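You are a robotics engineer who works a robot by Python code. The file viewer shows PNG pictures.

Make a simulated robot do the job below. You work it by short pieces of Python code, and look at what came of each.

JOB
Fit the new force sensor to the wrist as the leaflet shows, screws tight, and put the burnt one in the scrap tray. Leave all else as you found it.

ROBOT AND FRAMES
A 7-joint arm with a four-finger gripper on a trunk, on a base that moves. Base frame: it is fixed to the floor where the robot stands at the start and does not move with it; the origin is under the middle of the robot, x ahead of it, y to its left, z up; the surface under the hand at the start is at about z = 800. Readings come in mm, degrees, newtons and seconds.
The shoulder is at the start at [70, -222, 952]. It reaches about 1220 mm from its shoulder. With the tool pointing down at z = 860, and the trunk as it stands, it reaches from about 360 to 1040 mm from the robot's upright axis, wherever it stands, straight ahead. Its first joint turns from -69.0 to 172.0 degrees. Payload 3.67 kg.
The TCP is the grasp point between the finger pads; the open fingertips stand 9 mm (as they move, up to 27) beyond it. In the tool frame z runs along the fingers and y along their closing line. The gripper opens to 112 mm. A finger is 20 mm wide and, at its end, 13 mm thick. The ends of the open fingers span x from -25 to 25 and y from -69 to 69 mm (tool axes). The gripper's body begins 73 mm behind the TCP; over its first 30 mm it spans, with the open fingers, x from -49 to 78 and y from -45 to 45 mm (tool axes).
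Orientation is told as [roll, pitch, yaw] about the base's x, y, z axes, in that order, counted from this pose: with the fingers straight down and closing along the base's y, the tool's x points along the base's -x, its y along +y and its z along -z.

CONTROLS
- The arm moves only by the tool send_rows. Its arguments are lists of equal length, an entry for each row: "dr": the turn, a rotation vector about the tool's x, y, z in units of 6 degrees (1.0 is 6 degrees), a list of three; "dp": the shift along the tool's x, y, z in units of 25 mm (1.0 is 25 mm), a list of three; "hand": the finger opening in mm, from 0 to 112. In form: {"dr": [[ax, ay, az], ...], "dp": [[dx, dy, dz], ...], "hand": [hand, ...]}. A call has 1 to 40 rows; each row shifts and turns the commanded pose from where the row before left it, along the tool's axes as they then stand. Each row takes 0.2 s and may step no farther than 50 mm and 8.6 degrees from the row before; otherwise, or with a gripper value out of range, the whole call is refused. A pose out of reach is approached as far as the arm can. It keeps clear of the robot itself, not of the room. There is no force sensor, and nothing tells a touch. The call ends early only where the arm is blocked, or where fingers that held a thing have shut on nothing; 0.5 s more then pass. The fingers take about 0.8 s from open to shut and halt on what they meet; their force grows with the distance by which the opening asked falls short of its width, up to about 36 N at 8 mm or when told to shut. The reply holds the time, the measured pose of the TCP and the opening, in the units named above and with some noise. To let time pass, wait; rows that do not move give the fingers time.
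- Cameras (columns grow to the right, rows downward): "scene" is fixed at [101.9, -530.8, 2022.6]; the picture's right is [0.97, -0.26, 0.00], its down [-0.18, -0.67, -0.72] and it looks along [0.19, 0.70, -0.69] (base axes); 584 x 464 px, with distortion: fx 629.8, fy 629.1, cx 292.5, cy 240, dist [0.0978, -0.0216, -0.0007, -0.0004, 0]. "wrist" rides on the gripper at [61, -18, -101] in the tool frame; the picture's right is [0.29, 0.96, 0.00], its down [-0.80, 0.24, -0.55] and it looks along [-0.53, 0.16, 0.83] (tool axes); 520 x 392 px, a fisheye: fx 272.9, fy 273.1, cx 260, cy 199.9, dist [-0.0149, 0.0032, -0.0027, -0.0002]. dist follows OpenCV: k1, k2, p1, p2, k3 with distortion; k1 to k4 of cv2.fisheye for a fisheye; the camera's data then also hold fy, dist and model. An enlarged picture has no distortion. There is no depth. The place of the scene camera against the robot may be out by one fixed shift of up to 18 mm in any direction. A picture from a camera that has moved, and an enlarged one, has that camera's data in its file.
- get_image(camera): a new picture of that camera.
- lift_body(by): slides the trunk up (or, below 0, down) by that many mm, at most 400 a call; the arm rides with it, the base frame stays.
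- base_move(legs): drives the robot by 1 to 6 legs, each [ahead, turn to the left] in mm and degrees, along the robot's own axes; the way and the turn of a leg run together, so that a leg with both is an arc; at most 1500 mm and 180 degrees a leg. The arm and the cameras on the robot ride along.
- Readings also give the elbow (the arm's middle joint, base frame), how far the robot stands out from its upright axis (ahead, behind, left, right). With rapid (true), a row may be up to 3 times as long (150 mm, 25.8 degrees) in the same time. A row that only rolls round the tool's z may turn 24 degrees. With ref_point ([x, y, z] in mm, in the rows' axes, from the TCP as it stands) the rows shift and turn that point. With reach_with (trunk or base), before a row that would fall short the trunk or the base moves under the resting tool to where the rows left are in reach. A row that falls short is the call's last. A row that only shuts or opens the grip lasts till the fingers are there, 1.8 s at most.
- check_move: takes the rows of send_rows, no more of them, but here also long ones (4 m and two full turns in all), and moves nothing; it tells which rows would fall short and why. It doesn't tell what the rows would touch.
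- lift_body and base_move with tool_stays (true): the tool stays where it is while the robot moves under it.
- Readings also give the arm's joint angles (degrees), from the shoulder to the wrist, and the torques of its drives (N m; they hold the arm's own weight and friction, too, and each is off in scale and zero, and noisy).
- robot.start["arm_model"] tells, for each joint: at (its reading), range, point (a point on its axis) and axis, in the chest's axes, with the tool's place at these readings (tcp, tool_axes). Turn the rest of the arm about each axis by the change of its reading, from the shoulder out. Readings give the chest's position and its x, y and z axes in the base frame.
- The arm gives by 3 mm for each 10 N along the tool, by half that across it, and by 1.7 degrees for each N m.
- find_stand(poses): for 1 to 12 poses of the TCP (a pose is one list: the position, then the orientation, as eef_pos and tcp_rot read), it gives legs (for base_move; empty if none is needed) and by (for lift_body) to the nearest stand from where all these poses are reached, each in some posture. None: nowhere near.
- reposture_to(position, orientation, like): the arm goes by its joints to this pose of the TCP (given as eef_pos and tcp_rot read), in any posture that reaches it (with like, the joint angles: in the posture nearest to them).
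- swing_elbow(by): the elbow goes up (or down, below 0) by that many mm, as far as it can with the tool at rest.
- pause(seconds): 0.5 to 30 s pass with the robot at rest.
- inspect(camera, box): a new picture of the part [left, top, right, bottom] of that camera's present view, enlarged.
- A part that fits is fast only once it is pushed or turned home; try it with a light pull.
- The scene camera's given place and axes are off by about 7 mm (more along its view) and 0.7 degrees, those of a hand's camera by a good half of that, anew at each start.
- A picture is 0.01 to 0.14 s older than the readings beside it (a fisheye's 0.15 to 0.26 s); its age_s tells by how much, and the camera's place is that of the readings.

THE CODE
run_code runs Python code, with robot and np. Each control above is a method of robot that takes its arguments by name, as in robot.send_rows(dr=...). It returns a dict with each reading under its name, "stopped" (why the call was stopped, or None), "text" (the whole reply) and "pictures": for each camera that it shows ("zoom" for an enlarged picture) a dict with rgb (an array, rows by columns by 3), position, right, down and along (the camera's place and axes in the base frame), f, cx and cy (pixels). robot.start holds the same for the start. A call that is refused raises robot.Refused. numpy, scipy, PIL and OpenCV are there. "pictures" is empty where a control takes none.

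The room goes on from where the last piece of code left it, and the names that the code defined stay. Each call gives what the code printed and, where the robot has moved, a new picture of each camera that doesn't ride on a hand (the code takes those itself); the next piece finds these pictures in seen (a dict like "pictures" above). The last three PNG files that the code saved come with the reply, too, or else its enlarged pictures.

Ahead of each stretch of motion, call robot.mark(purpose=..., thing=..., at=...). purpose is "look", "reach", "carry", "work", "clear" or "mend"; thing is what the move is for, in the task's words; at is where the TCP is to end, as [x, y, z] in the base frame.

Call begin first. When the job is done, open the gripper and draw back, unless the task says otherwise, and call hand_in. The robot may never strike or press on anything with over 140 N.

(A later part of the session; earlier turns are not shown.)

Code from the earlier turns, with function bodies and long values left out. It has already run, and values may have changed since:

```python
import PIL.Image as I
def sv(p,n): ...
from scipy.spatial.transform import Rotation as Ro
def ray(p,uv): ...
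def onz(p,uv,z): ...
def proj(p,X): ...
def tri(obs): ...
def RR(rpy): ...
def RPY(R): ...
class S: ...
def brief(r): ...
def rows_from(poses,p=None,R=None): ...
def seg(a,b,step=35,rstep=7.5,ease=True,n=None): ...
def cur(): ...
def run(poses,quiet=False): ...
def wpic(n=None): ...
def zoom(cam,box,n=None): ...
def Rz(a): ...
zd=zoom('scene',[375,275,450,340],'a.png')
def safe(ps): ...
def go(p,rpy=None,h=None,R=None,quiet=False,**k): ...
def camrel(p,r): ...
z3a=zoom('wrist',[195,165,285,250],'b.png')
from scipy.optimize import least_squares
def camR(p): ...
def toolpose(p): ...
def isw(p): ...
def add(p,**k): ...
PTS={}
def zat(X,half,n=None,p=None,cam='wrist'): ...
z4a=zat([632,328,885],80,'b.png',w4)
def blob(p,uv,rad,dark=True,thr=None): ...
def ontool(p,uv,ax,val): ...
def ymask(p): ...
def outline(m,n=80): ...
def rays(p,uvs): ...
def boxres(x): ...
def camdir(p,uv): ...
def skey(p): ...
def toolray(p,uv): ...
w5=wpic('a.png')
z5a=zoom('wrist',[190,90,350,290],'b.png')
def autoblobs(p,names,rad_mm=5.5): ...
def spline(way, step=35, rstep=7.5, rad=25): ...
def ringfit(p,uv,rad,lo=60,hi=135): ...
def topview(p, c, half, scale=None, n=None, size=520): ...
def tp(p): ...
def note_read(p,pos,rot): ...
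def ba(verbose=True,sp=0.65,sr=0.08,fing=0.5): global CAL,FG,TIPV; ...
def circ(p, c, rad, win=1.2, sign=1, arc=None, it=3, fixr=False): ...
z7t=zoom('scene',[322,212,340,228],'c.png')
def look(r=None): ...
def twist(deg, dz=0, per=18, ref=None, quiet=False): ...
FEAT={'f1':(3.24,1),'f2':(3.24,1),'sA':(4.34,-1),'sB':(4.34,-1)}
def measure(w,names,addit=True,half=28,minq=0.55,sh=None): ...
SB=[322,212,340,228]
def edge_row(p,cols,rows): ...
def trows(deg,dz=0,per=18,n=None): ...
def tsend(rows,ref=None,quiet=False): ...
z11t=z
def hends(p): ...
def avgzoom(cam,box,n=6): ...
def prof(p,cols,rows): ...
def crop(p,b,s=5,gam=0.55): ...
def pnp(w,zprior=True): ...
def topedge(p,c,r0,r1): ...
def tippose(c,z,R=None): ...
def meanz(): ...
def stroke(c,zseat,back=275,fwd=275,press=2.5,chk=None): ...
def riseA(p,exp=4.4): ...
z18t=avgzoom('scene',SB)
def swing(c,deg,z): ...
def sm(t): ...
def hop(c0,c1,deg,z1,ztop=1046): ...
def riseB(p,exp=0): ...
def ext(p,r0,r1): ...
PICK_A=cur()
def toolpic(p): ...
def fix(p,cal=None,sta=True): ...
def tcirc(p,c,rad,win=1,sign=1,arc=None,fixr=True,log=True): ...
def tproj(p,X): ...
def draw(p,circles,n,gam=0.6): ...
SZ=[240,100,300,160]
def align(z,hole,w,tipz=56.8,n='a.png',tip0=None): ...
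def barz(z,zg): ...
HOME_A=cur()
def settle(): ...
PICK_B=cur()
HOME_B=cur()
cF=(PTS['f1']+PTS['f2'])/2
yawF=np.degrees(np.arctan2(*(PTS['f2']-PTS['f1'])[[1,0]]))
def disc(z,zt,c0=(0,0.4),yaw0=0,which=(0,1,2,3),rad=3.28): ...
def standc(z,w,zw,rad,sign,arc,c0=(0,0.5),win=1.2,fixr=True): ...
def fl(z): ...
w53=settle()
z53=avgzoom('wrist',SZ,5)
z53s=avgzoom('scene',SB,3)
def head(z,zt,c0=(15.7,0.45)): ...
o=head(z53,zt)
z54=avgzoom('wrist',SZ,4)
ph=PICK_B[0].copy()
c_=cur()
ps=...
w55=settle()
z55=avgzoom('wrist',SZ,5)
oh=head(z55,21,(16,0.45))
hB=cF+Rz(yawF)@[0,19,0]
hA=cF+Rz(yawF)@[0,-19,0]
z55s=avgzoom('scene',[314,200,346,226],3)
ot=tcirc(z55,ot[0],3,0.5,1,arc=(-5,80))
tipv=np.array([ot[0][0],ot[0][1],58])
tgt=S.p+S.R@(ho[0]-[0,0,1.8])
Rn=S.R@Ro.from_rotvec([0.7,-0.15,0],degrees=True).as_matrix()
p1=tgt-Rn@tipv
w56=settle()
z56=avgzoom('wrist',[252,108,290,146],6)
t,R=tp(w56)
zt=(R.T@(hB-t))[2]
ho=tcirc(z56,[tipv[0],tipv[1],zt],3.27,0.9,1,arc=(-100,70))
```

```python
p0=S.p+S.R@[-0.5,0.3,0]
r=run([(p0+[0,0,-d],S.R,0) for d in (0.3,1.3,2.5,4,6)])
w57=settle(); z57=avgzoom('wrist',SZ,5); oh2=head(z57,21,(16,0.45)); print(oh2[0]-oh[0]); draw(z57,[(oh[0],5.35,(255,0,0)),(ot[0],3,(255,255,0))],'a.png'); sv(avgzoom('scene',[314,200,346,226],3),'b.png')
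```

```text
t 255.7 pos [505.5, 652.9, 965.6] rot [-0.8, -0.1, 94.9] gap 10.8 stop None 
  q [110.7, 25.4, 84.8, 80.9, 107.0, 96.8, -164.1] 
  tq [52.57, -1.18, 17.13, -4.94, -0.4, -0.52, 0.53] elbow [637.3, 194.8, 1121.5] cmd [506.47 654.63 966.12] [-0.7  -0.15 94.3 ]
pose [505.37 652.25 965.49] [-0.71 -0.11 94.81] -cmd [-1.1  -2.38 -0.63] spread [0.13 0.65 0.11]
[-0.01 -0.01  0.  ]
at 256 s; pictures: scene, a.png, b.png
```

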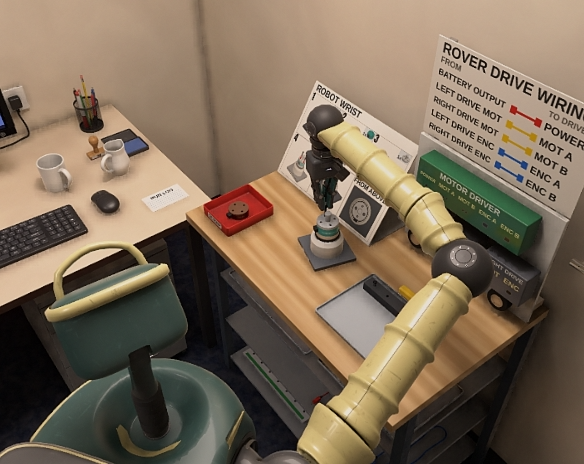

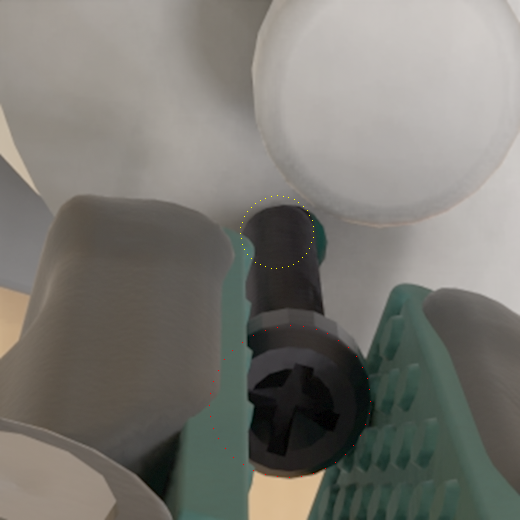

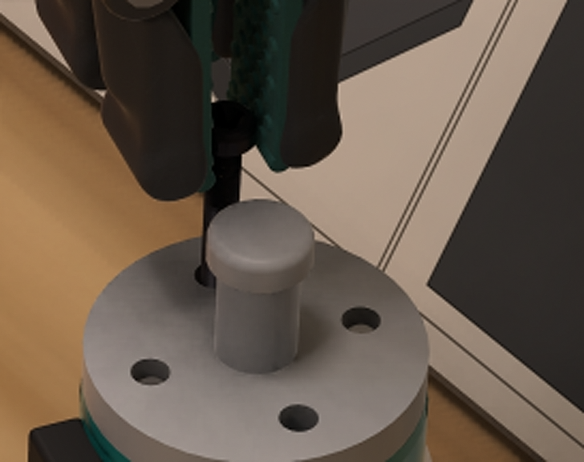

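```python
ho=tcirc(z57,ontool(z57,(287,245),2,54),3.27,0.5,1,arc=(10,100)); print(ho)
p0=S.p+S.R@[0,0.65,0]
ps=[(np.array([p0[0],p0[1],z]),S.R,0) for z in (964.5,962,959,955,950,946,943,941,939.5,938.7)]
r=run(ps)
w58=settle(); z58=avgzoom('wrist',SZ,5); oh2=head(z58,21,(16,0.45)); print(oh2[0]-oh[0]); draw(z58,[(oh[0],5.35,(255,0,0))],'a.png'); sv(avgzoom('scene',SB,3),'b.png')
```

```text
(array([16.15,  1.72, 54.  ]), np.float64(3.27), (np.float64(285.5358712400937), np.float64(245.4375199496559)), 1.0)
t 258.4 pos [504.1, 653.6, 938.2] rot [-0.8, -0.1, 94.9] gap 10.8 stop None 
  q [109.4, 25.8, 84.1, 82.2, 106.1, 95.1, -163.5] 
  tq [49.54, -1.04, 15.52, -4.72, -0.34, -0.39, 0.42] elbow [644.9, 198.1, 1109.8] cmd [505.82 654.58 938.7 ] [-0.7  -0.15 94.3 ]
pose [504.32 652.86 939.  ] [-0.82 -0.13 94.84] -cmd [-1.5  -1.72  0.3 ] spread [0.22 0.74 0.8 ]
[0.58 0.25 0.  ]
at 259 s; pictures: scene, a.png, b.png
```

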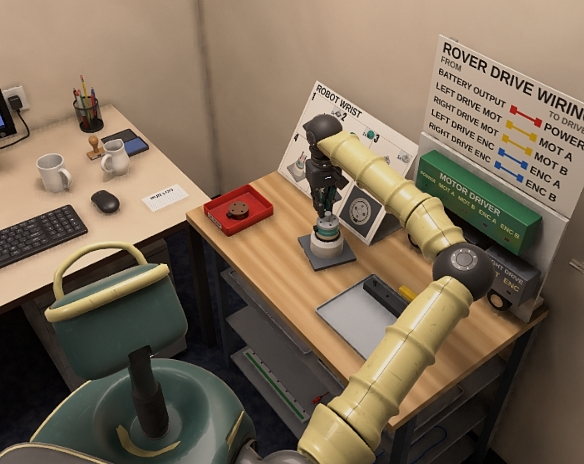

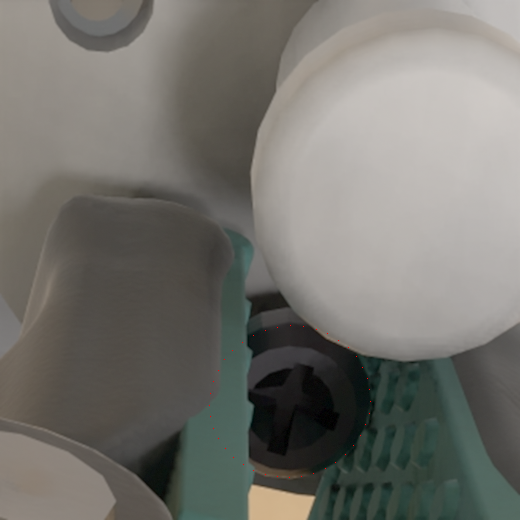

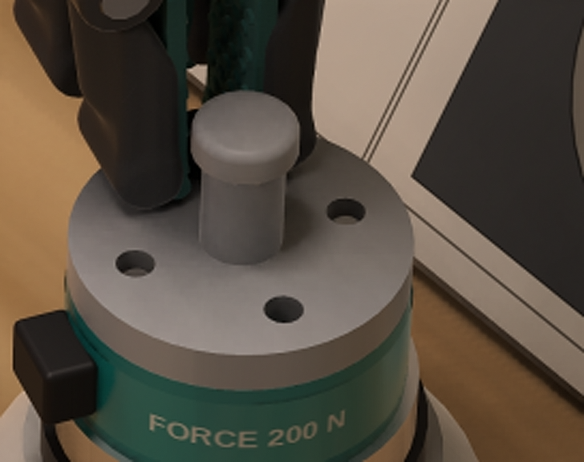

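```python
robot.mark(purpose='clear',thing='second screw',at=[S.p[0],S.p[1],985])
run([(S.p,S.R,19)],quiet=True)
robot.mark(purpose='reach',thing='first screw',at=list(map(float,HOME_A[0])))
ps=spline([(S.p+[0,0,36],S.R,19),(S.p+[3,-10,55],RR([0,0,80]),19),(HOME_A[0]+[-12,25,95],RR([0,0,-65]),19),(HOME_A[0]+[0,0,45],HOME_A[1],19),(HOME_A[0]+[0,0.7,14],HOME_A[1],19)],step=26,rstep=8.5,rad=12)
r=run(safe(ps))
w59=settle(); z59=avgzoom('wrist',SZ,5); z59s=avgzoom('scene',SB,3); sv(z59s,'b.png'); print(riseB(z59s,5))
t,R=tp(w59); zt=t[2]-840.5; o=head(z59,zt,(R.T@(PTS['h1']-t))[:2]); print(zt,o,R.T@(PTS['h1']-t)); draw(z59,[(o[0],5.36,(255,0,0)),(o[0]+[0,0,3],5.36,(0,255,0))],'a.png')
print(tcirc(z59,[o[0][0],o[0][1],zt+13.1],3.52,0.9,1,arc=(-80,45)))
```

```text
t 266.0 pos [578.7, 423.3, 875.0] rot [-0.1, 0.1, -84.9] gap 18.5 stop None 
  q [125.8, 50.1, 61.3, 111.4, 110.6, 82.2, 14.1] 
  tq [38.4, -12.69, 16.86, -6.01, -0.31, -0.5, 0.49] elbow [703.5, -39.9, 1144.7] cmd [578.73 425.01 875.03] [  0.    0.  -85.2]
pose [579.14 422.98 874.21] [ -0.01   0.09 -84.79] -cmd [ 0.4  -2.03 -0.82] spread [0.36 0.32 0.74]
5.066059695493173
33.711480429822586 (array([17.37,  0.62, 33.71]), np.float64(5.36), (np.float64(289.36187993096524), np.float64(316.0206898166574)), 1.0) [18.23  1.88 46.97]
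(array([17.18,  0.95, 46.81]), np.float64(3.52), (np.float64(284.5517959537124), np.float64(259.88828730645105)), 0.9857142857142858)
at 266 s; pictures: scene, b.png, a.png
```

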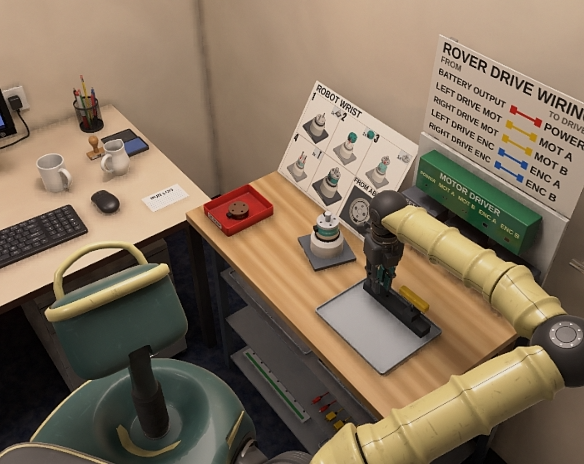

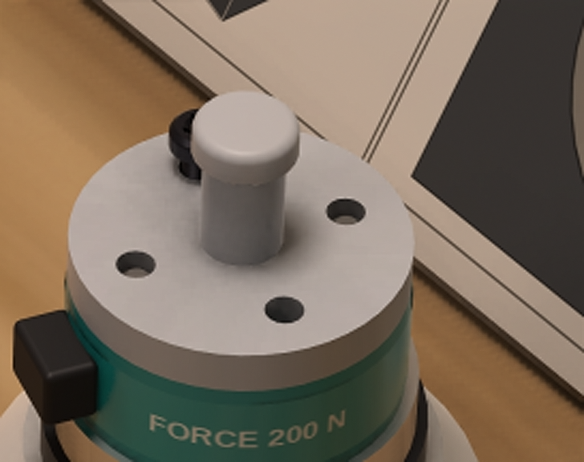

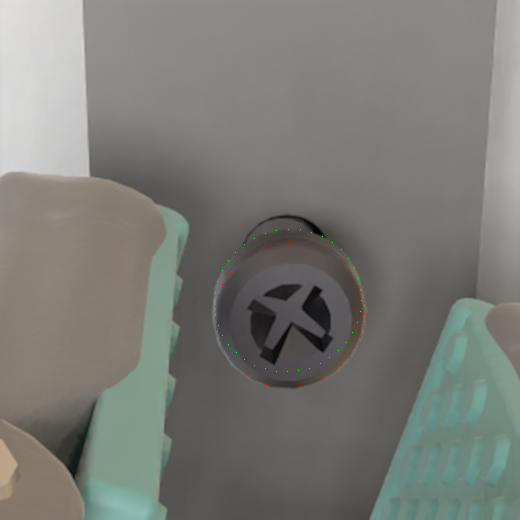

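```python
p1=S.p+S.R@[o[0][0]-16.2,o[0][1]-0.4,0]; p1[2]=861.9
r=run(seg(cur(),(p1,S.R,19),step=7)+[(p1,S.R,0)])
robot.mark(purpose='carry',thing='first screw into the wrist',at=list(map(float,PICK_A[0])))
ph=PICK_A[0]+[0.5,1.0,0]; ph[2]=974
ps=seg(cur(),(S.p+[0,0,30],S.R,0),step=11,ease=False); c_=cur(); S.p=ps[-1][0]
ps+=spline([(S.p+[0,0,40],S.R,0),(ph+[10,-30,35],PICK_A[1],0),(ph+[0,0,15],PICK_A[1],0),(ph,PICK_A[1],0)],step=24,rad=18); S.p=c_[0]
r=run(safe(ps))
w61=settle(); z61=avgzoom('wrist',SZ,5)
oh=head(z61,21,(16.2,0.45)); t,R=tp(w61); hp=R.T@(hA-t); print(oh,hp)
ot=tcirc(z61,[oh[0][0],oh[0][1],56.8],3,1.2,0,arc=(-80,60)); print(ot)
draw(z61,[(oh[0],5.35,(255,0,0)),(ot[0],3,(255,255,0)),(hp,3.27,(0,255,0))],'a.png'); z61b=avgzoom('wrist',[235,35,335,135],4); sv(z61b,'b.png')
```

```text
t 267.8 pos [579.3, 424.0, 862.5] rot [0.0, 0.2, -84.8] gap 10.4 stop None 
  q [125.0, 50.0, 60.8, 111.6, 109.8, 81.2, 14.2] 
  tq [38.44, -12.45, 16.47, -5.78, -0.32, -0.54, 0.65] elbow [707.3, -35.8, 1141.5] cmd [578.85 426.2  861.9 ] [  0.    0.  -85.2]
t 271.7 pos [508.8, 582.4, 973.2] rot [-0.1, 0.2, -84.8] gap 10.4 stop None 
  q [125.2, 30.2, 66.8, 91.3, 119.7, 86.1, 13.7] 
  tq [46.19, -5.45, 16.13, -9.09, -0.29, -0.49, 0.48] elbow [633.5, 115.9, 1207.1] cmd [511.51 583.01 974.  ] [  0.    0.  -85.2]
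pose [509.53 581.78 972.99] [  0.     0.16 -84.76] -cmd [-1.98 -1.23 -1.01] spread [0.6  0.57 0.22]
(array([15.69,  0.48, 21.  ]), np.float64(5.36), (np.float64(288.48185132801115), np.float64(405.96524274725255)), 0.6157434402332361) [16.04  1.59 61.59]
(array([15.91, -0.11, 56.8 ]), np.float64(3.0), (np.float64(261.775167843369), np.float64(230.88178701540426)), 0.7885714285714287)
at 272 s; pictures: scene, a.png, b.png
```

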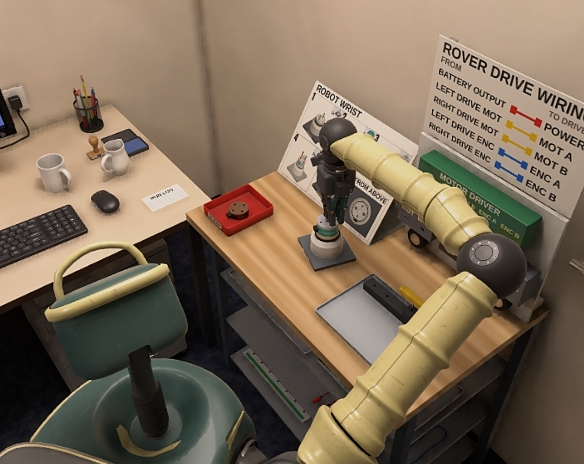

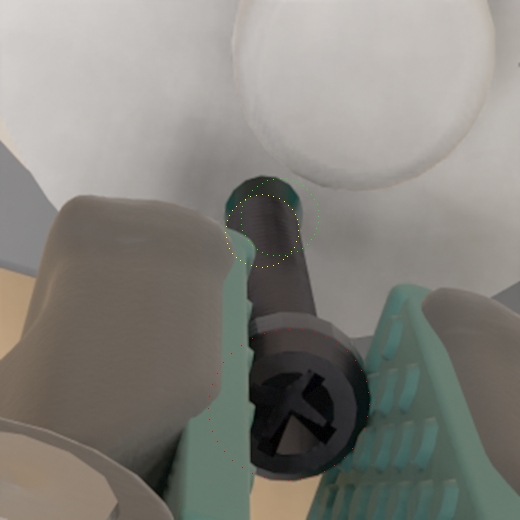

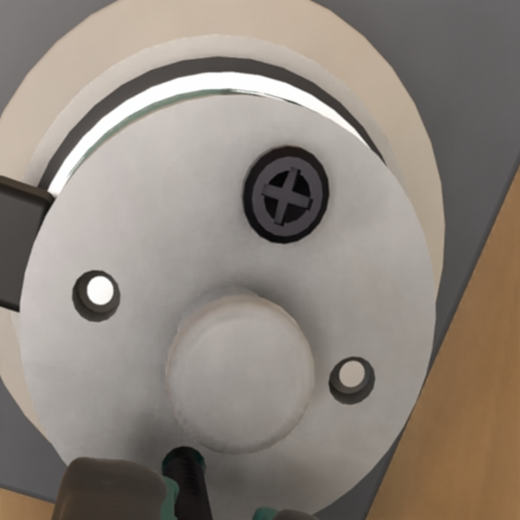

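```python
ho=tcirc(z61,ontool(z61,(263,215),2,hp[2]),3.27,0.6,1,arc=(-100,70)); print(ho)
tipv=np.array([15.9,0.0,58]); tgt=S.p+S.R@(ho[0]-[0,0,1.8])
Rn=S.R@Ro.from_rotvec([-0.5,-0.1,0],degrees=True).as_matrix(); p0=tgt-Rn@tipv
r=run(seg(cur(),(p0,Rn,0),n=2)+[(p0+[0,0,-d],Rn,0) for d in (0.5,1.3,2.5,4,6)])
w62=settle(); z62=avgzoom('wrist',SZ,5); oh2=head(z62,21,(16,0.45)); print(oh2[0]-oh[0]); draw(z62,[(oh[0],5.35,(255,0,0)),(ot[0],3,(255,255,0))],'a.png')
```

```text
(array([15.8 ,  0.24, 61.59]), np.float64(3.27), (np.float64(263.25180648632346), np.float64(215.36538913726645)), 1.0)
t 274.1 pos [510.7, 582.1, 965.1] rot [0.5, 0.0, -84.6] gap 10.4 stop None 
  q [125.0, 30.2, 66.4, 91.8, 119.1, 85.7, 13.9] 
  tq [46.55, -4.41, 16.08, -9.31, -0.21, -0.52, 0.5] elbow [635.5, 118.9, 1208.5] cmd [511.24 582.99 966.24] [  0.5  -0.1 -85.2]
pose [510.96 581.29 965.33] [  0.47  -0.01 -84.65] -cmd [-0.27 -1.69 -0.9 ] spread [0.26 0.76 0.19]
[-0.02 -0.02  0.  ]
at 275 s; pictures: scene, a.png
```

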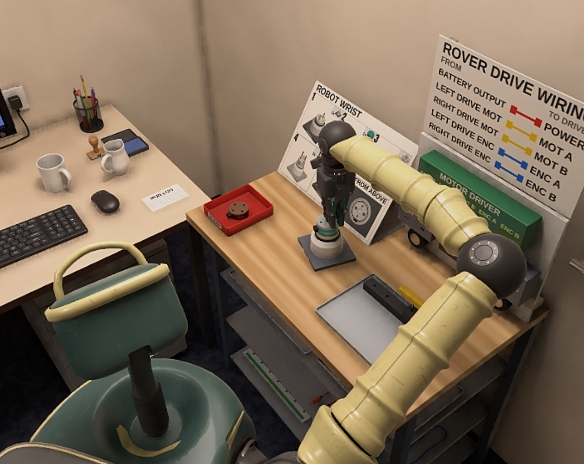

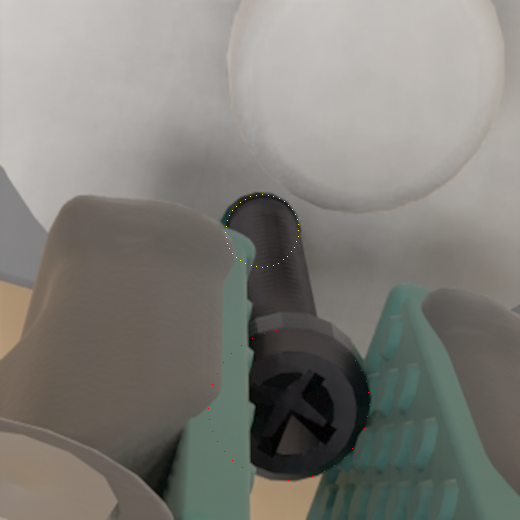

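```python
ho=tcirc(z62,ontool(z62,(260,233),2,54),3.27,0.5,1,arc=(-95,20)); print(ho)
p0=S.p+S.R@[0.45,-0.35,0]
r=run([(np.array([p0[0],p0[1],z]),S.R,0) for z in (964.5,962,959,955,950,946,943,941,939.5,938.7)]); print(meanz())
robot.mark(purpose='clear',thing='first screw',at=[S.p[0],S.p[1],975])
r=run([(S.p,S.R,22)]+seg((S.p,S.R,22),(S.p+[0,0,36],S.R,24),step=16))
w63=settle(); z63=avgzoom('wrist',[240,40,325,140],5); sv(z63,'b.png'); z63s=avgzoom('scene',SB,5); sv(z63s,'c.png'); print(riseA(z63s,5),riseB(z63s,5))
m=measure(w63,['f1','f2'],addit=False); sh=np.mean([m[n][1][0]-PTS[n] for n in m],0)
oB=circ(z63,hB+sh+[0,0,8.7],4.35,0.9,-1); oA=circ(z63,hA+sh+[0,0,7.5],5.36,0.9,1); print(oA[0]-sh-hA,oA[3],oB[0]-sh-hB,oB[3])
g=lambda im:(255*(im/255.)**0.5).astype('uint8')
I.fromarray(np.hstack([g(topview(z63,oA[0]+[0,0,1.2],6.5)),g(topview(z63,oB[0],6.5))])).save('a.png')
```

```text
(array([16.47, -0.63, 54.  ]), np.float64(3.27), (np.float64(259.0410585677297), np.float64(233.36438810518143)), 0.9714285714285714)
t 276.7 pos [511.1, 581.3, 938.8] rot [0.5, 0.0, -84.6] gap 10.4 stop None 
  q [123.4, 30.6, 66.2, 93.0, 117.6, 84.1, 14.8] 
  tq [44.47, -4.31, 14.86, -8.03, -0.53, -0.39, 0.45] elbow [643.2, 120.6, 1193.9] cmd [510.85 583.41 938.7 ] [  0.5  -0.1 -85.2]
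938.8671132394894
t 278.2 pos [509.9, 581.9, 972.8] rot [0.9, -0.1, -84.7] gap 24.5 stop None 
  q [125.2, 30.0, 67.0, 91.3, 119.1, 86.6, 13.9] 
  tq [46.42, -4.99, 16.17, -9.25, -0.43, -0.48, 0.53] elbow [634.7, 118.1, 1206.0] cmd [510.85 583.41 974.7 ] [  0.5  -0.1 -85.2]
pose [510.36 581.92 972.95] [  0.9   -0.12 -84.7 ] -cmd [-0.49 -1.48 -1.75] spread [0.42 0.02 0.21]
5.050627931217899 6.548311092522408
f1 [ 0.09 -0.5   0.  ] 3.28 1.0 True
f2 [-0.19 -0.56  0.  ] 3.28 1.0 True
[0.3  0.57 7.5 ] 0.967032967032967 [0.4  0.28 8.7 ] 1.0
at 279 s; pictures: scene, b.png, c.png, a.png
```

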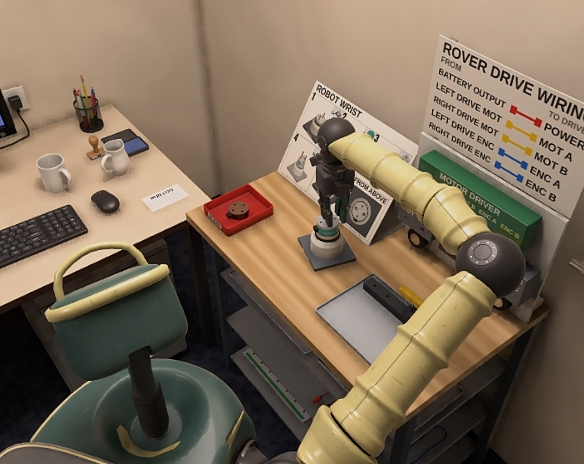

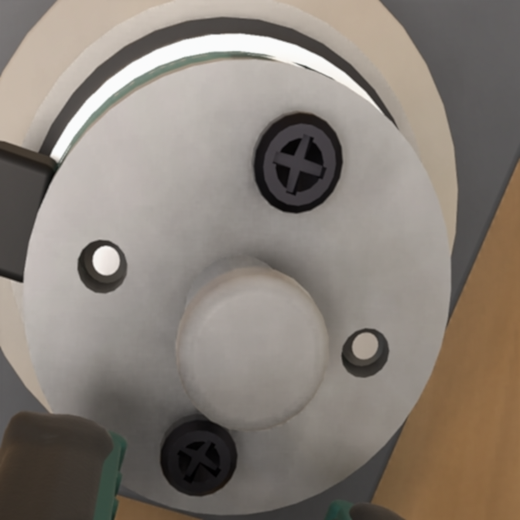

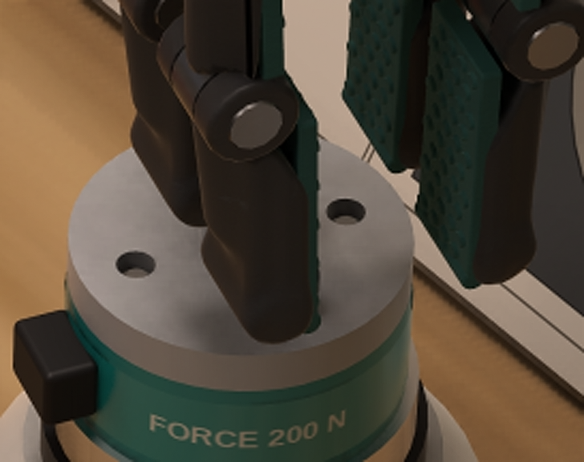

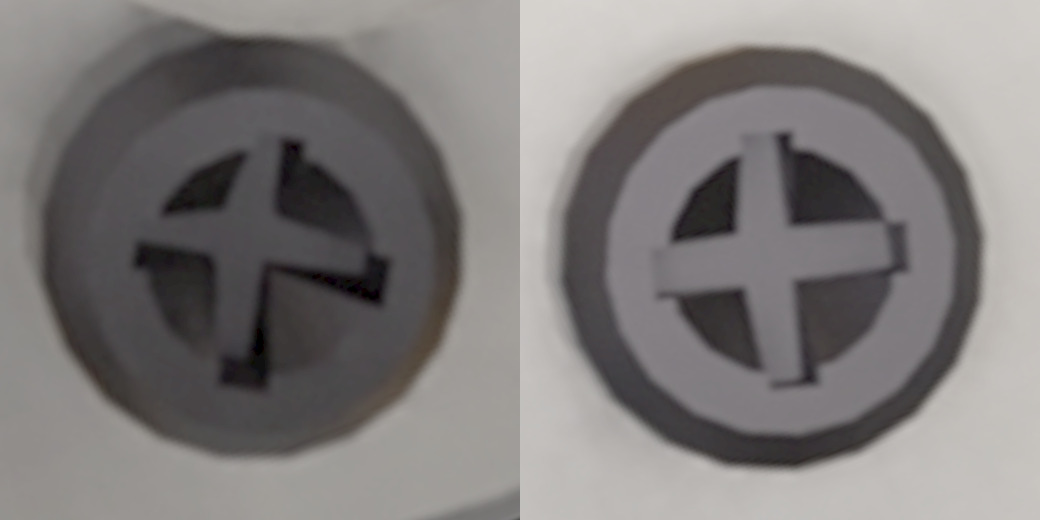

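```python
robot.mark(purpose='reach',thing='screwdriver',at=[626,327,901])
RD=RR([0,0,-67.3])
ps=spline([(S.p+[15,-50,12],RR([0,0,-82]),28),([622,338,985],RD,36),([626,328,945],RD,36)],step=30,rad=25)
r=run(safe(ps))
w64=settle(); z64=avgzoom('wrist',[185,55,345,215],3); sv(z64,'a.png'); z64s=avgzoom('scene',SB,5); sv(z64s,'b.png'); print(riseA(z64s,5),riseB(z64s,5))
z64t=avgzoom('scene',[385,275,445,330],3); sv(z64t,'c.png')
FEAT['h2']=(3.52,1); m=measure(w64,['h2'],addit=False,minq=0.3)
RS=[rays(p,outline(ymask(p))) for p in (z3a,z4a,zd)]
s=least_squares(boxres,[627,328,890,-67.6,42,9,9,3],loss='soft_l1',f_scale=0.3); print(s.x); BX=s.x.copy()
RS=[rays(z64,outline(ymask(z64)))]
s=least_squares(lambda x:boxres(np.array([x[0],x[1],BX[2],x[2],*BX[4:]])),[BX[0],BX[1],BX[3]],loss='soft_l1',f_scale=0.3); print(s.x,np.abs(s.fun).mean(),PTS['dh'])
```

```text
t 282.0 pos [628.0, 326.6, 942.3] rot [-0.2, -0.1, -66.8] gap 36.2 stop None 
  q [132.3, 61.6, 63.8, 114.1, 112.3, 93.3, -9.5] 
  tq [32.5, -19.21, 16.99, -6.61, -0.25, -0.46, 0.55] elbow [706.4, -144.2, 1123.5] cmd [626. 328. 945.] [  0.    0.  -67.3]
pose [627.58 326.47 943.96] [ -0.15  -0.06 -66.88] -cmd [ 1.58 -1.53 -1.04] spread [0.78 0.84 1.18]
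4.986180996228522 5.043578779060576
h2 [-0.35 -1.17  0.  ] 3.56 0.96 True
[627.09 327.52 889.77 -66.97  41.3    8.41   9.82   4.03]
[626.91 326.69 -66.77] 0.24240090842907866 [627.73 326.66 846.93]
at 282 s; pictures: scene, a.png, b.png, c.png
```

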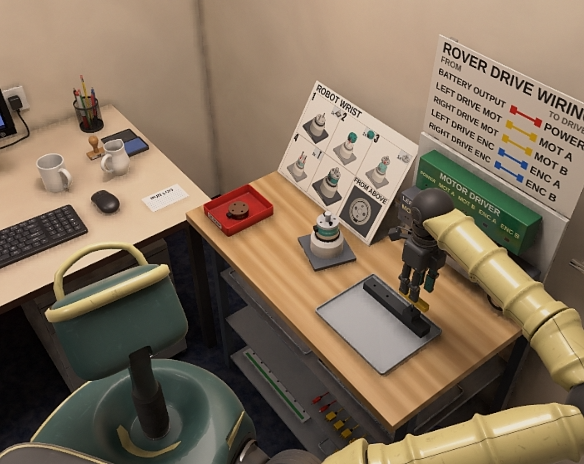

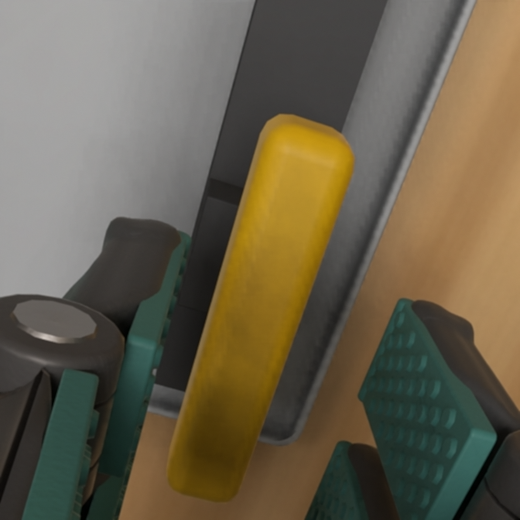

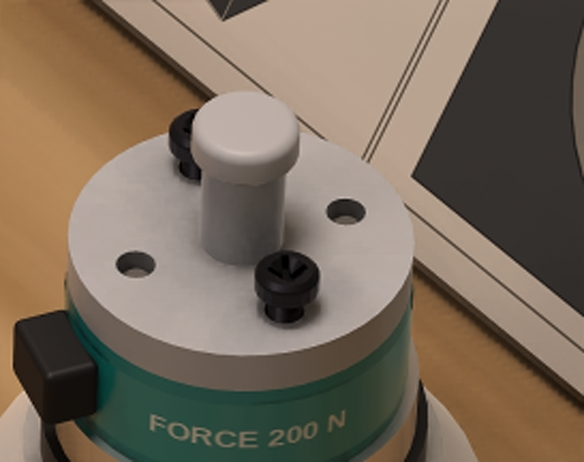

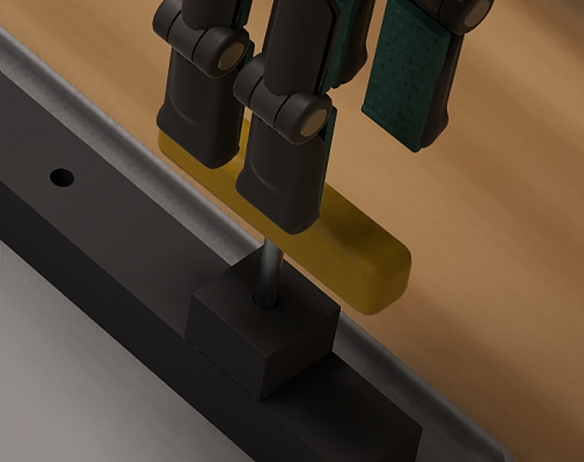

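```python
p1=S.p+S.R@[-1.2,-0.9,0]; p1[2]=902
r=run(safe(seg(cur(),(p1,S.R,32),step=18)+[(p1,S.R,32),(p1,S.R,0)]))
w65=settle(); DRV_HOME2=cur(); HZ=[190,90,350,290]; z65=avgzoom('wrist',HZ,3); print(hends(z65),hends(z5a)); m=measure(w65,['h2'],addit=False,minq=0.3)
t,R=tp(w65); t=t-(m['h2'][1][0]-PTS['h2']); hol=R.T@(PTS['dh']-t); t5,R5=tp(w5); hol5=R5.T@(PTS['dh']-t5); print('hole in tool',hol,hol5)
TIPV_=np.array([-1.7,0.45,97.3])+(hol-hol5)*[1,0,0]; print(TIPV_)
cA=hA[:2]+[0.2,0.2]+[1.5,1.3]; R1=RR([0,0,80.4])
robot.mark(purpose='carry',thing='screwdriver to the first screw',at=[cA[0],cA[1],1015])
ph=tippose(cA,1022,R1)[0]
ps=seg(cur(),(S.p+[0,0,48],S.R,0),step=16,ease=False); c_=cur(); S.p=ps[-1][0]
ps+=spline([(S.p+[0,0,30],S.R,0),(ph+[8,-30,35],RR([0,0,68]),0),(ph+[0,0,15],R1,0),(ph,R1,0)],step=26,rstep=8.5,rad=15); S.p=c_[0]
r=run(safe(ps))
w66=settle(); z66=avgzoom('wrist',[215,60,345,170],3); sv(z66,'a.png'); z66s=avgzoom('scene',SB,5); sv(z66s,'b.png')
t,R=tp(w66); print('tip-screw',t+R@TIPV_-hA-[0,0,8.7],proj(fix(z66s),[t+R@TIPV_,t+R@(TIPV_-[0,0,20]),hA+[0,0,8.7],hA+[0,0,33]]))
```

```text
t 283.9 pos [627.6, 324.8, 900.9] rot [0.0, -0.1, -66.9] gap 17.6 stop None 
  q [129.3, 62.7, 63.1, 116.2, 109.0, 90.7, -8.6] 
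  tq [32.3, -18.2, 16.89, -6.06, -0.32, -0.47, 0.43] elbow [715.0, -146.8, 1109.6] cmd [625.63 326.55 902.  ] [  0.    0.  -67.3]
pose [627.21 325.34 901.62] [  0.03  -0.18 -66.83] -cmd [ 1.58 -1.21 -0.38] spread [0.39 0.54 0.72]
[ 25.1 417.2 356. ] [ 38.3 423.9 355.3]
h2 [-0.53 -0.92  0.  ] 3.57 0.99 True
hole in tool [ 0.54  0.12 54.69] [-1.43  0.74 54.78]
[ 0.27  0.45 97.3 ]
t 290.4 pos [510.3, 597.3, 1022.4] rot [0.0, -0.3, 80.9] gap 17.6 stop None 
  q [115.8, 30.1, 84.9, 85.8, 111.6, 99.3, -149.3] 
  tq [49.52, -3.31, 17.13, -6.41, -0.3, -0.47, 0.55] elbow [651.9, 146.9, 1152.3] cmd [ 511.82  599.77 1022.  ] [ 0.   0.  80.4]
pose [ 510.7   596.66 1022.3 ] [-0.02 -0.2  80.93] -cmd [-1.12 -3.11  0.3 ] spread [0.4  0.64 0.16]
tip-screw [ 0.67 -1.29  4.85] [[294.29 252.31]
 [299.11 162.41]
 [286.94 269.58]
 [292.68 160.27]]
at 291 s; pictures: scene, a.png, b.png
```

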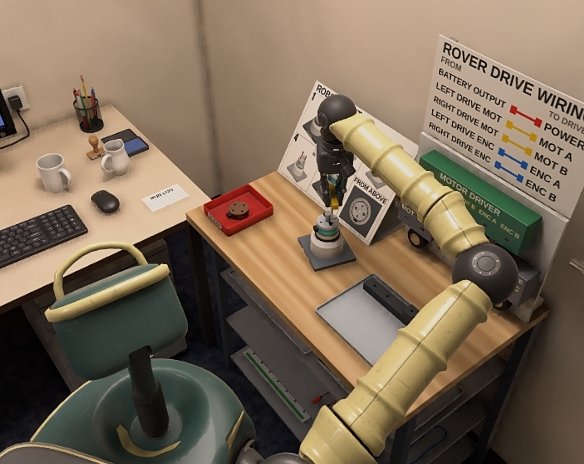

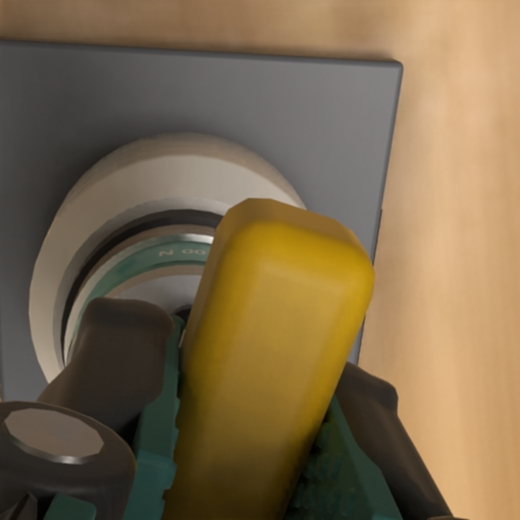

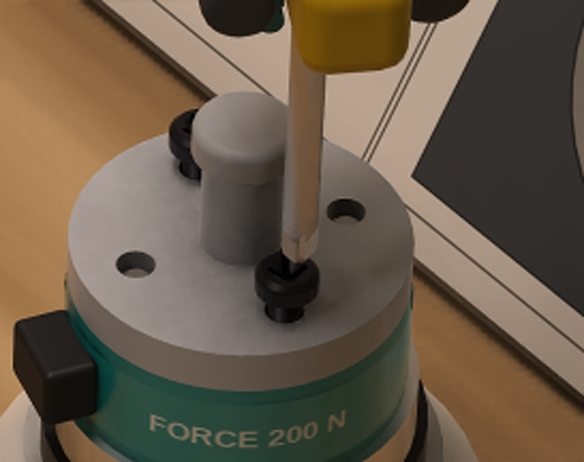

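```python
zz=avgzoom('wrist',[228,100,288,150],6)
cp=R.T@(cF-t); ap=R.T@(hA+[0.2,0.2,5.2]-t); print(cp,ap)
rim=tcirc(zz,cp,29,1.5,0,arc=(-42,3)); sl=tcirc(zz,ap,5.36,1.5,1,arc=(-35,-5)); print(rim,sl)
draw(zz,[(cp,29,(255,0,0)),(ap,5.36,(0,255,0))],'a.png')
I.fromarray(np.hstack([crop(p,(250,200,335,300),4,0.7) for p in (z7t,z18t,z11t,z66s)])).save('b.png')
print(hends(avgzoom('wrist',HZ,3)))
for e in ((305,38.3),(305,25.1)): print(ontool(z65,e,2,18))
for e in ((197,423.9),(197,417.2)): print(ontool(z65,e,2,2))
```

```text
[-19.28   5.93 110.91] [ -1.09   1.15 105.65]
(array([-19.12,   6.45, 110.91]), np.float64(29.0), (np.float64(295.30849393925536), np.float64(422.73450388525225)), 0.6862745098039216) (array([ -1.65,   2.19, 105.65]), np.float64(5.36), (np.float64(305.7719747167397), np.float64(284.06973763051553)), 0.5714285714285714)
[ 25.8 417.  356.3]
[40.94 -1.08 18.  ]
[42.99 -1.84 18.  ]
[-39.19   1.68   2.  ]
[-37.23   1.15   2.  ]
at 291 s; pictures: a.png, b.png
```

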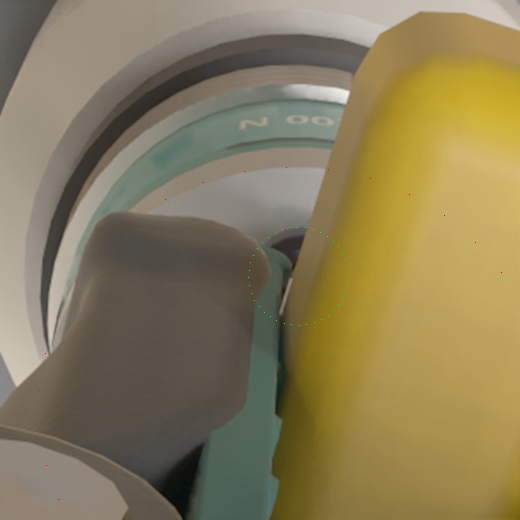

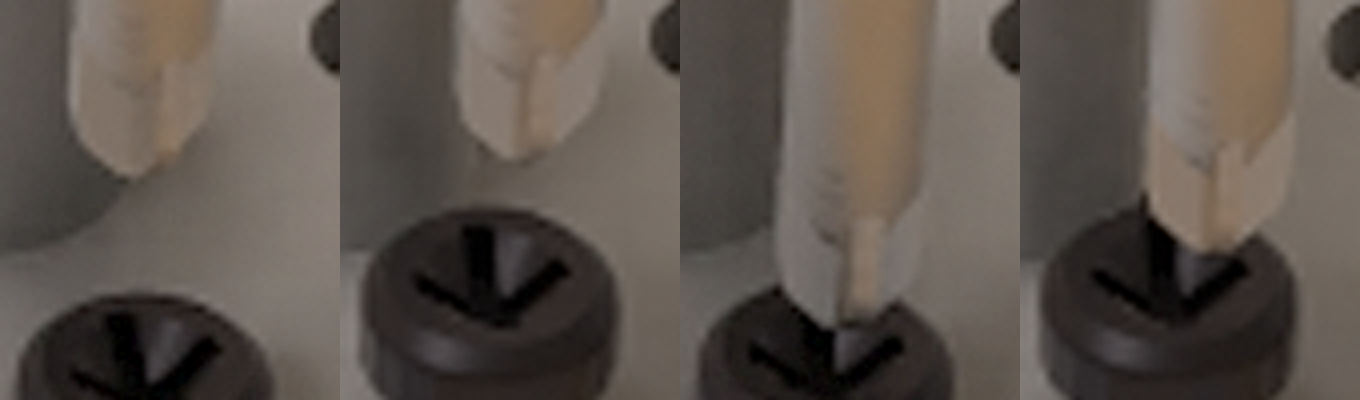

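```python
robot.mark(purpose='work',thing='first screw: tighten',at=[510.3,599,1010])
cA=cA+[-1.15,1.9]
run([tippose(cA,z) for z in (1021,1019,1016.5,1014,1012)]); 
w67=settle(); z67s=avgzoom('scene',SB,5); sv(z67s,'a.png'); print(riseA(z67s,5))
```

```text
t 292.1 pos [509.8, 599.2, 1016.1] rot [0.1, -0.4, 80.9] gap 17.6 stop None 
  q [114.9, 30.1, 85.5, 86.1, 110.9, 99.2, -149.0] 
  tq [42.75, -3.45, 13.83, -4.34, -0.24, -0.45, 0.46] elbow [655.3, 149.1, 1146.7] cmd [ 510.67  601.67 1012.  ] [ 0.   0.  80.4]
pose [ 509.28  599.53 1015.96] [ 0.07 -0.39 80.87] -cmd [-1.38 -2.14  3.96] spread [0.52 0.33 0.14]
4.941087578308176
at 293 s; pictures: scene, a.png
```

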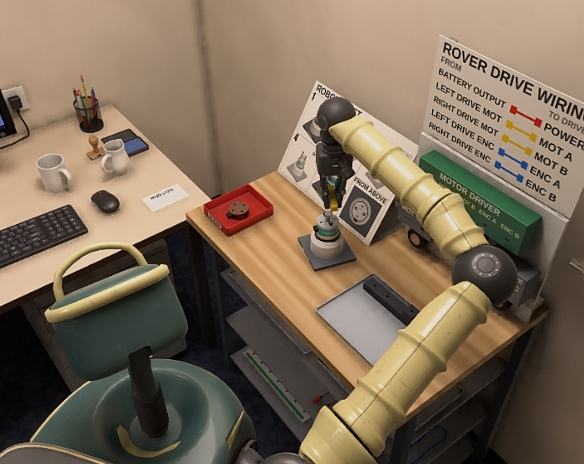

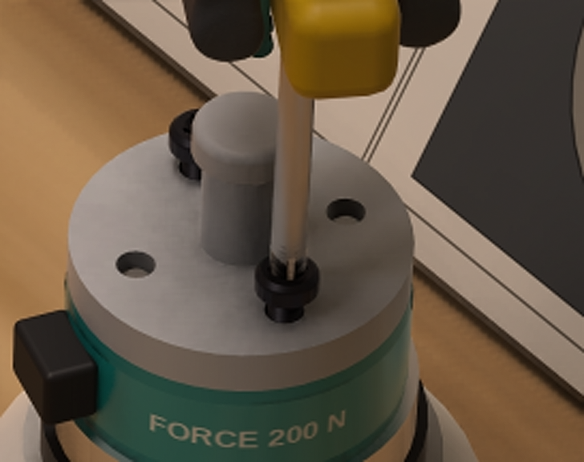

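```python
tsend([(-6,0),(-9,0)]+trows(-300,-0.85,per=18)+[(0,0)]); w=look()
z=avgzoom('scene',SB); ra=riseA(z,4.4); print(ra); sv(z,'a.png'); m=measure(w,['f1','f2'],addit=False)
if m:
    t,R=toolpose(w); sh=np.mean([m[n][1][0]-PTS[n] for n in m],0); print('screw in tool',R.T@(hA+sh+[0,0,6]-t))
```

```text
t 296.9 pos [508.5, 599.7, 1014.4] rot [-0.3, 0.0, 126.1] gap 17.6 stop None 
  q [144.3, 14.5, 36.5, 86.0, 147.5, 72.9, 144.7] 
  tq [38.22, -1.2, 6.94, -12.86, -0.35, -0.48, 0.5] elbow [495.2, 131.1, 1346.1] cmd [ 510.39  601.96 1011.15] [  0.    0.  125.4]
cam-pose [ 510.37  598.36 1013.56] [ -0.14  -0.   126.09] mean-cmd [-0.95 -2.93  2.83]
4.008139426146357
f1 [ 0.75 -0.16  0.  ] 3.12 0.33 False
f2 [ 0.38 -1.56  0.  ] 3.27 0.82 True
screw in tool [ 1.27  1.6  96.11]
at 297 s; pictures: scene, a.png
```

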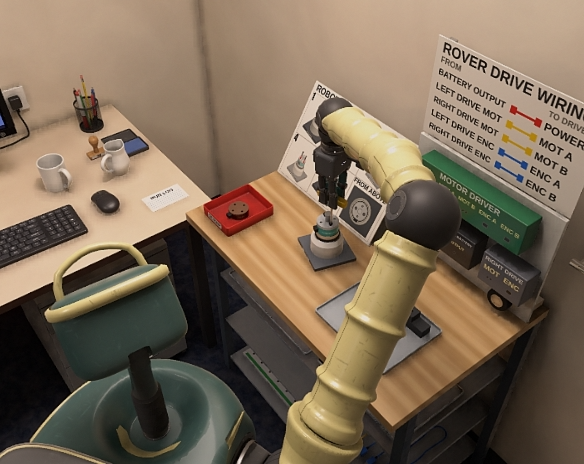

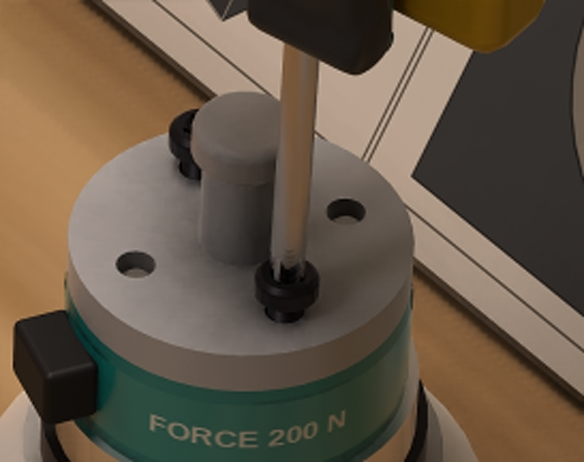

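```python
def cstroke(c,zseat,fwd=275,back=275,press=2.8):
    run([tippose(c,zseat+2),tippose(c,zseat+5.5)],quiet=True)
    tsend(trows(back,per=19.5),quiet=True)
    run([tippose(c,zseat+2),tippose(c,zseat-0.5),tippose(c,zseat-press)],quiet=True); za_=meanz(); print('seat',round(za_-zseat,2),S.last['tcp_rot'],S.last['eef_pos'])
    if za_-zseat>1.5: raise RuntimeError('not seated')
    if fwd: r=tsend(trows(-fwd,-fwd/360*1.0,per=18),quiet=True); print(' end',r['eef_pos'],r['tcp_rot'],'tq7',r['joint torques'][6])
for k in range(3):
    cstroke(cA,1010.5+ra)
    z=avgzoom('scene',SB); v=riseA(z,ra-0.7); print('rise',v); d=ra-v; ra=v
    if d<0.45 or d>1.1: break
sv(z,'a.png')
```

```text
seat 0.56 [-0.3, 0.0, 40.7] [510.4, 599.2, 1015.0]
 end [509.2, 600.9, 1013.6] [-0.2, 0.2, 125.9] tq7 0.39
rise 3.293903812550741
seat 0.32 [-0.3, -0.1, 40.6] [510.0, 599.7, 1013.9]
 end [508.9, 598.3, 1012.8] [0.1, 0.3, 125.8] tq7 0.56
rise 2.6490400855086658
seat 0.69 [-0.1, 0.3, 40.6] [510.9, 599.0, 1013.8]
 end [509.0, 599.0, 1012.8] [-0.2, 0.1, 125.7] tq7 0.41
rise 1.880815111280563
at 323 s; pictures: scene, a.png
```

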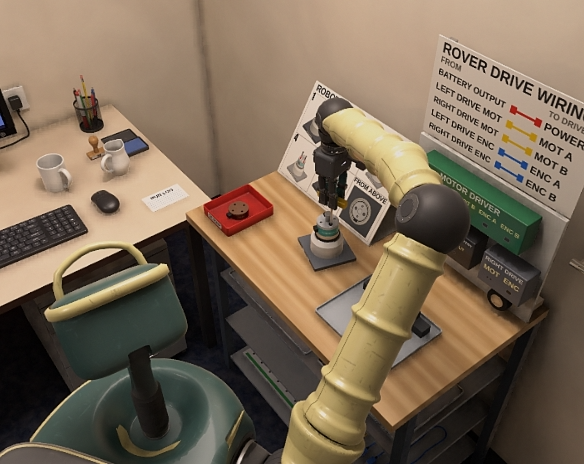

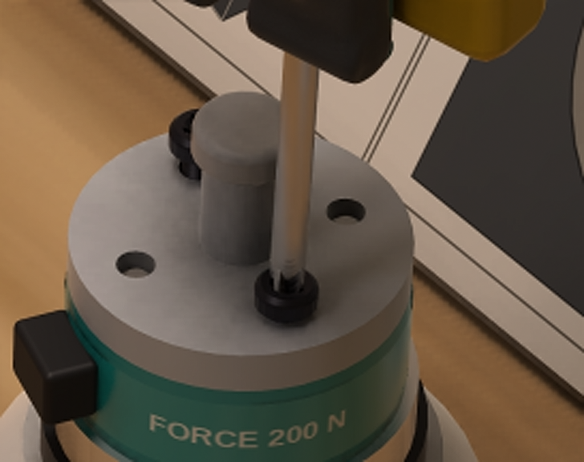

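```python
for k in range(2):
    cstroke(cA,1010.6+ra)
    z=avgzoom('scene',SB); v=riseA(z,ra-0.7); print('rise',v); d=ra-v; ra=v
    if d<0.45 or d>1.1: break
sv(z,'a.png'); print(hends(avgzoom('wrist',HZ,3)))
```

```text
seat -0.54 [-0.1, -0.2, 40.6] [510.2, 598.6, 1012.2]
 end [508.2, 599.3, 1011.9] [-0.2, 0.0, 125.7] tq7 0.45
rise 1.1446774871992338
seat -0.58 [-0.1, -0.2, 40.5] [508.8, 598.6, 1013.0]
 end [507.8, 600.1, 1010.4] [-0.3, 0.2, 125.7] tq7 0.54
rise 0.4062009220312603
[ 26.3 445.  355. ]
at 340 s; pictures: scene, a.png
```

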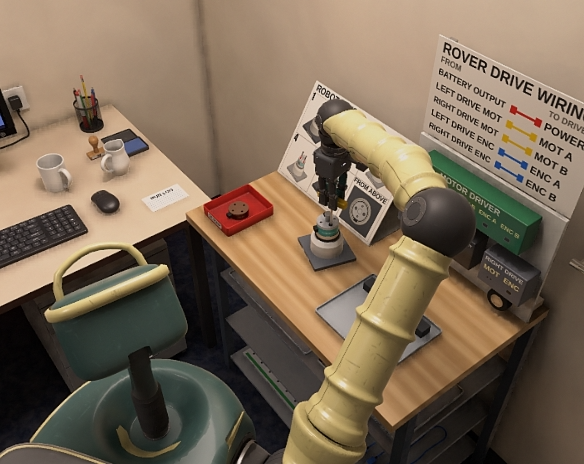

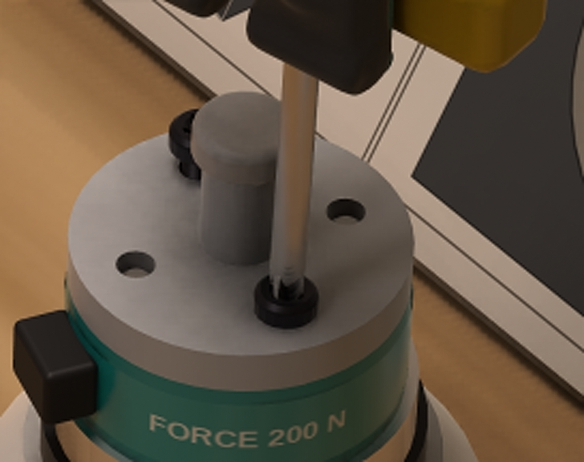

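```python
def status(tot):
    r=S.last; lag=(r['tcp_rot'][2]-RPY(S.R)[2]+180)%360-180; zz=meanz()
    print(tot,'tq7',r['joint torques'][6],'lag',round(lag,2),'z',round(zz,1),'gap',r['finger_gap'],r['tcp_rot']); return r['joint torques'][6]-0.5,lag,zz,r['finger_gap']
cstroke(cA,1011.0,fwd=100,press=6); tot=100; status(tot)
for k in range(8):
    tsend([(-5,-0.015),(-5,-0.015)],quiet=True); tot+=10; tq,lag,zz,gap=status(tot)
    if abs(tq)>0.3 or gap>18.6 or zz>1012: break
z=avgzoom('scene',SB); print(riseA(z,0)); sv(z,'a.png'); sv(avgzoom('wrist',HZ,3),'b.png')
```

```text
seat -0.52 [0.0, -0.3, 40.6] [510.0, 598.8, 1009.8]
 end [509.6, 598.0, 1009.9] [0.5, 0.0, -59.4] tq7 0.46
100 tq7 0.46 lag 0.2 z 1010.1 gap 17.6 [0.5, 0.0, -59.4]
110 tq7 0.43 lag 0.3 z 1010.1 gap 17.6 [0.7, -0.1, -69.3]
120 tq7 0.5 lag 0.1 z 1009.5 gap 17.6 [0.3, -0.3, -79.5]
130 tq7 0.51 lag 0.5 z 1010.0 gap 17.6 [0.5, -0.2, -89.1]
140 tq7 0.5 lag 0.3 z 1010.3 gap 17.6 [0.3, -0.2, -99.3]
150 tq7 0.61 lag 0.5 z 1009.9 gap 17.6 [0.5, -0.1, -109.1]
160 tq7 0.61 lag 0.3 z 1009.8 gap 17.6 [0.7, -0.1, -119.3]
170 tq7 0.77 lag 0.9 z 1010.0 gap 17.6 [0.5, -0.1, -128.7]
180 tq7 0.89 lag 0.9 z 1010.9 gap 17.6 [0.4, 0.1, -138.7]
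-5.8523311413786246e-05
at 354 s; pictures: scene, a.png, b.png
```

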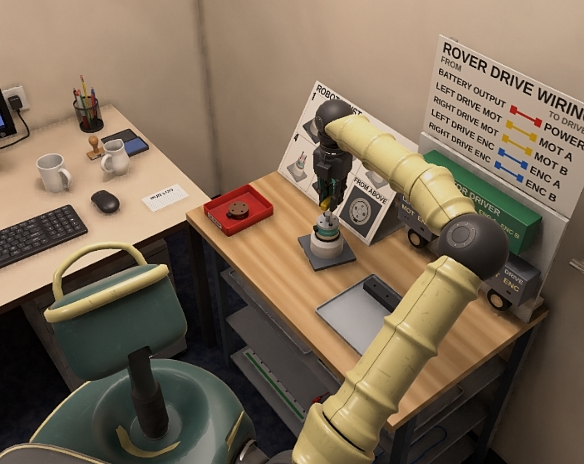

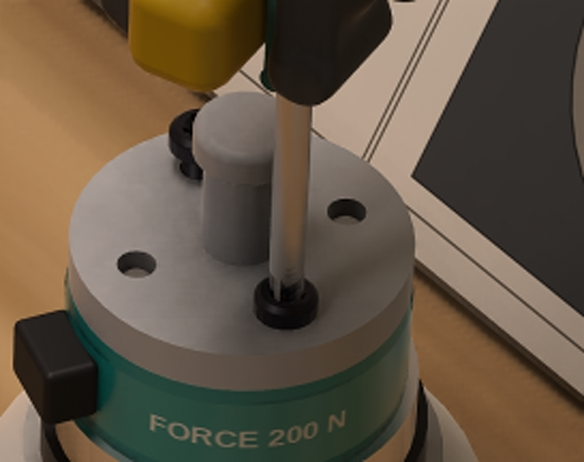

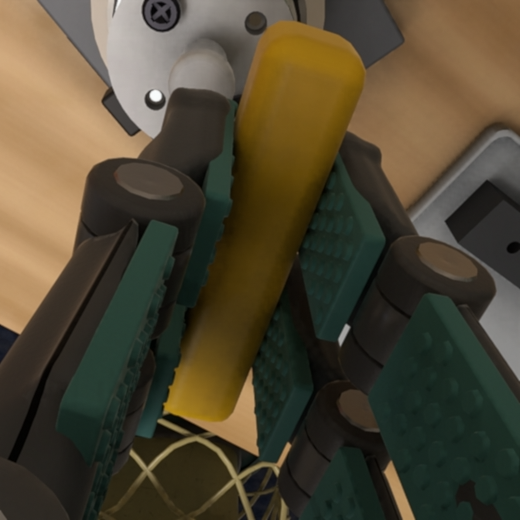

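```python
run([(S.p+[0,0,-1.5],S.R,0)],quiet=True)
for k in range(4):
    tsend([(-6,-0.015)],quiet=True); tot+=6; tq,lag,zz,gap=status(tot)
    if abs(tq)>0.62 or gap>19 or zz>1011.8 or tq<0.25: break
z=avgzoom('scene',SB); print(riseA(z,0)); sv(z,'a.png'); sv(avgzoom('wrist',HZ,3),'b.png')
```

```text
186 tq7 0.99 lag 1.2 z 1010.5 gap 17.6 [0.6, -0.1, -144.4]
192 tq7 1.07 lag 1.1 z 1011.1 gap 17.6 [0.3, 0.2, -150.5]
198 tq7 1.04 lag 1.3 z 1010.8 gap 17.6 [0.3, 0.3, -156.3]
204 tq7 1.18 lag 1.4 z 1011.4 gap 17.6 [0.2, 0.2, -162.2]
0.0015770868166174385
at 357 s; pictures: scene, a.png, b.png
```

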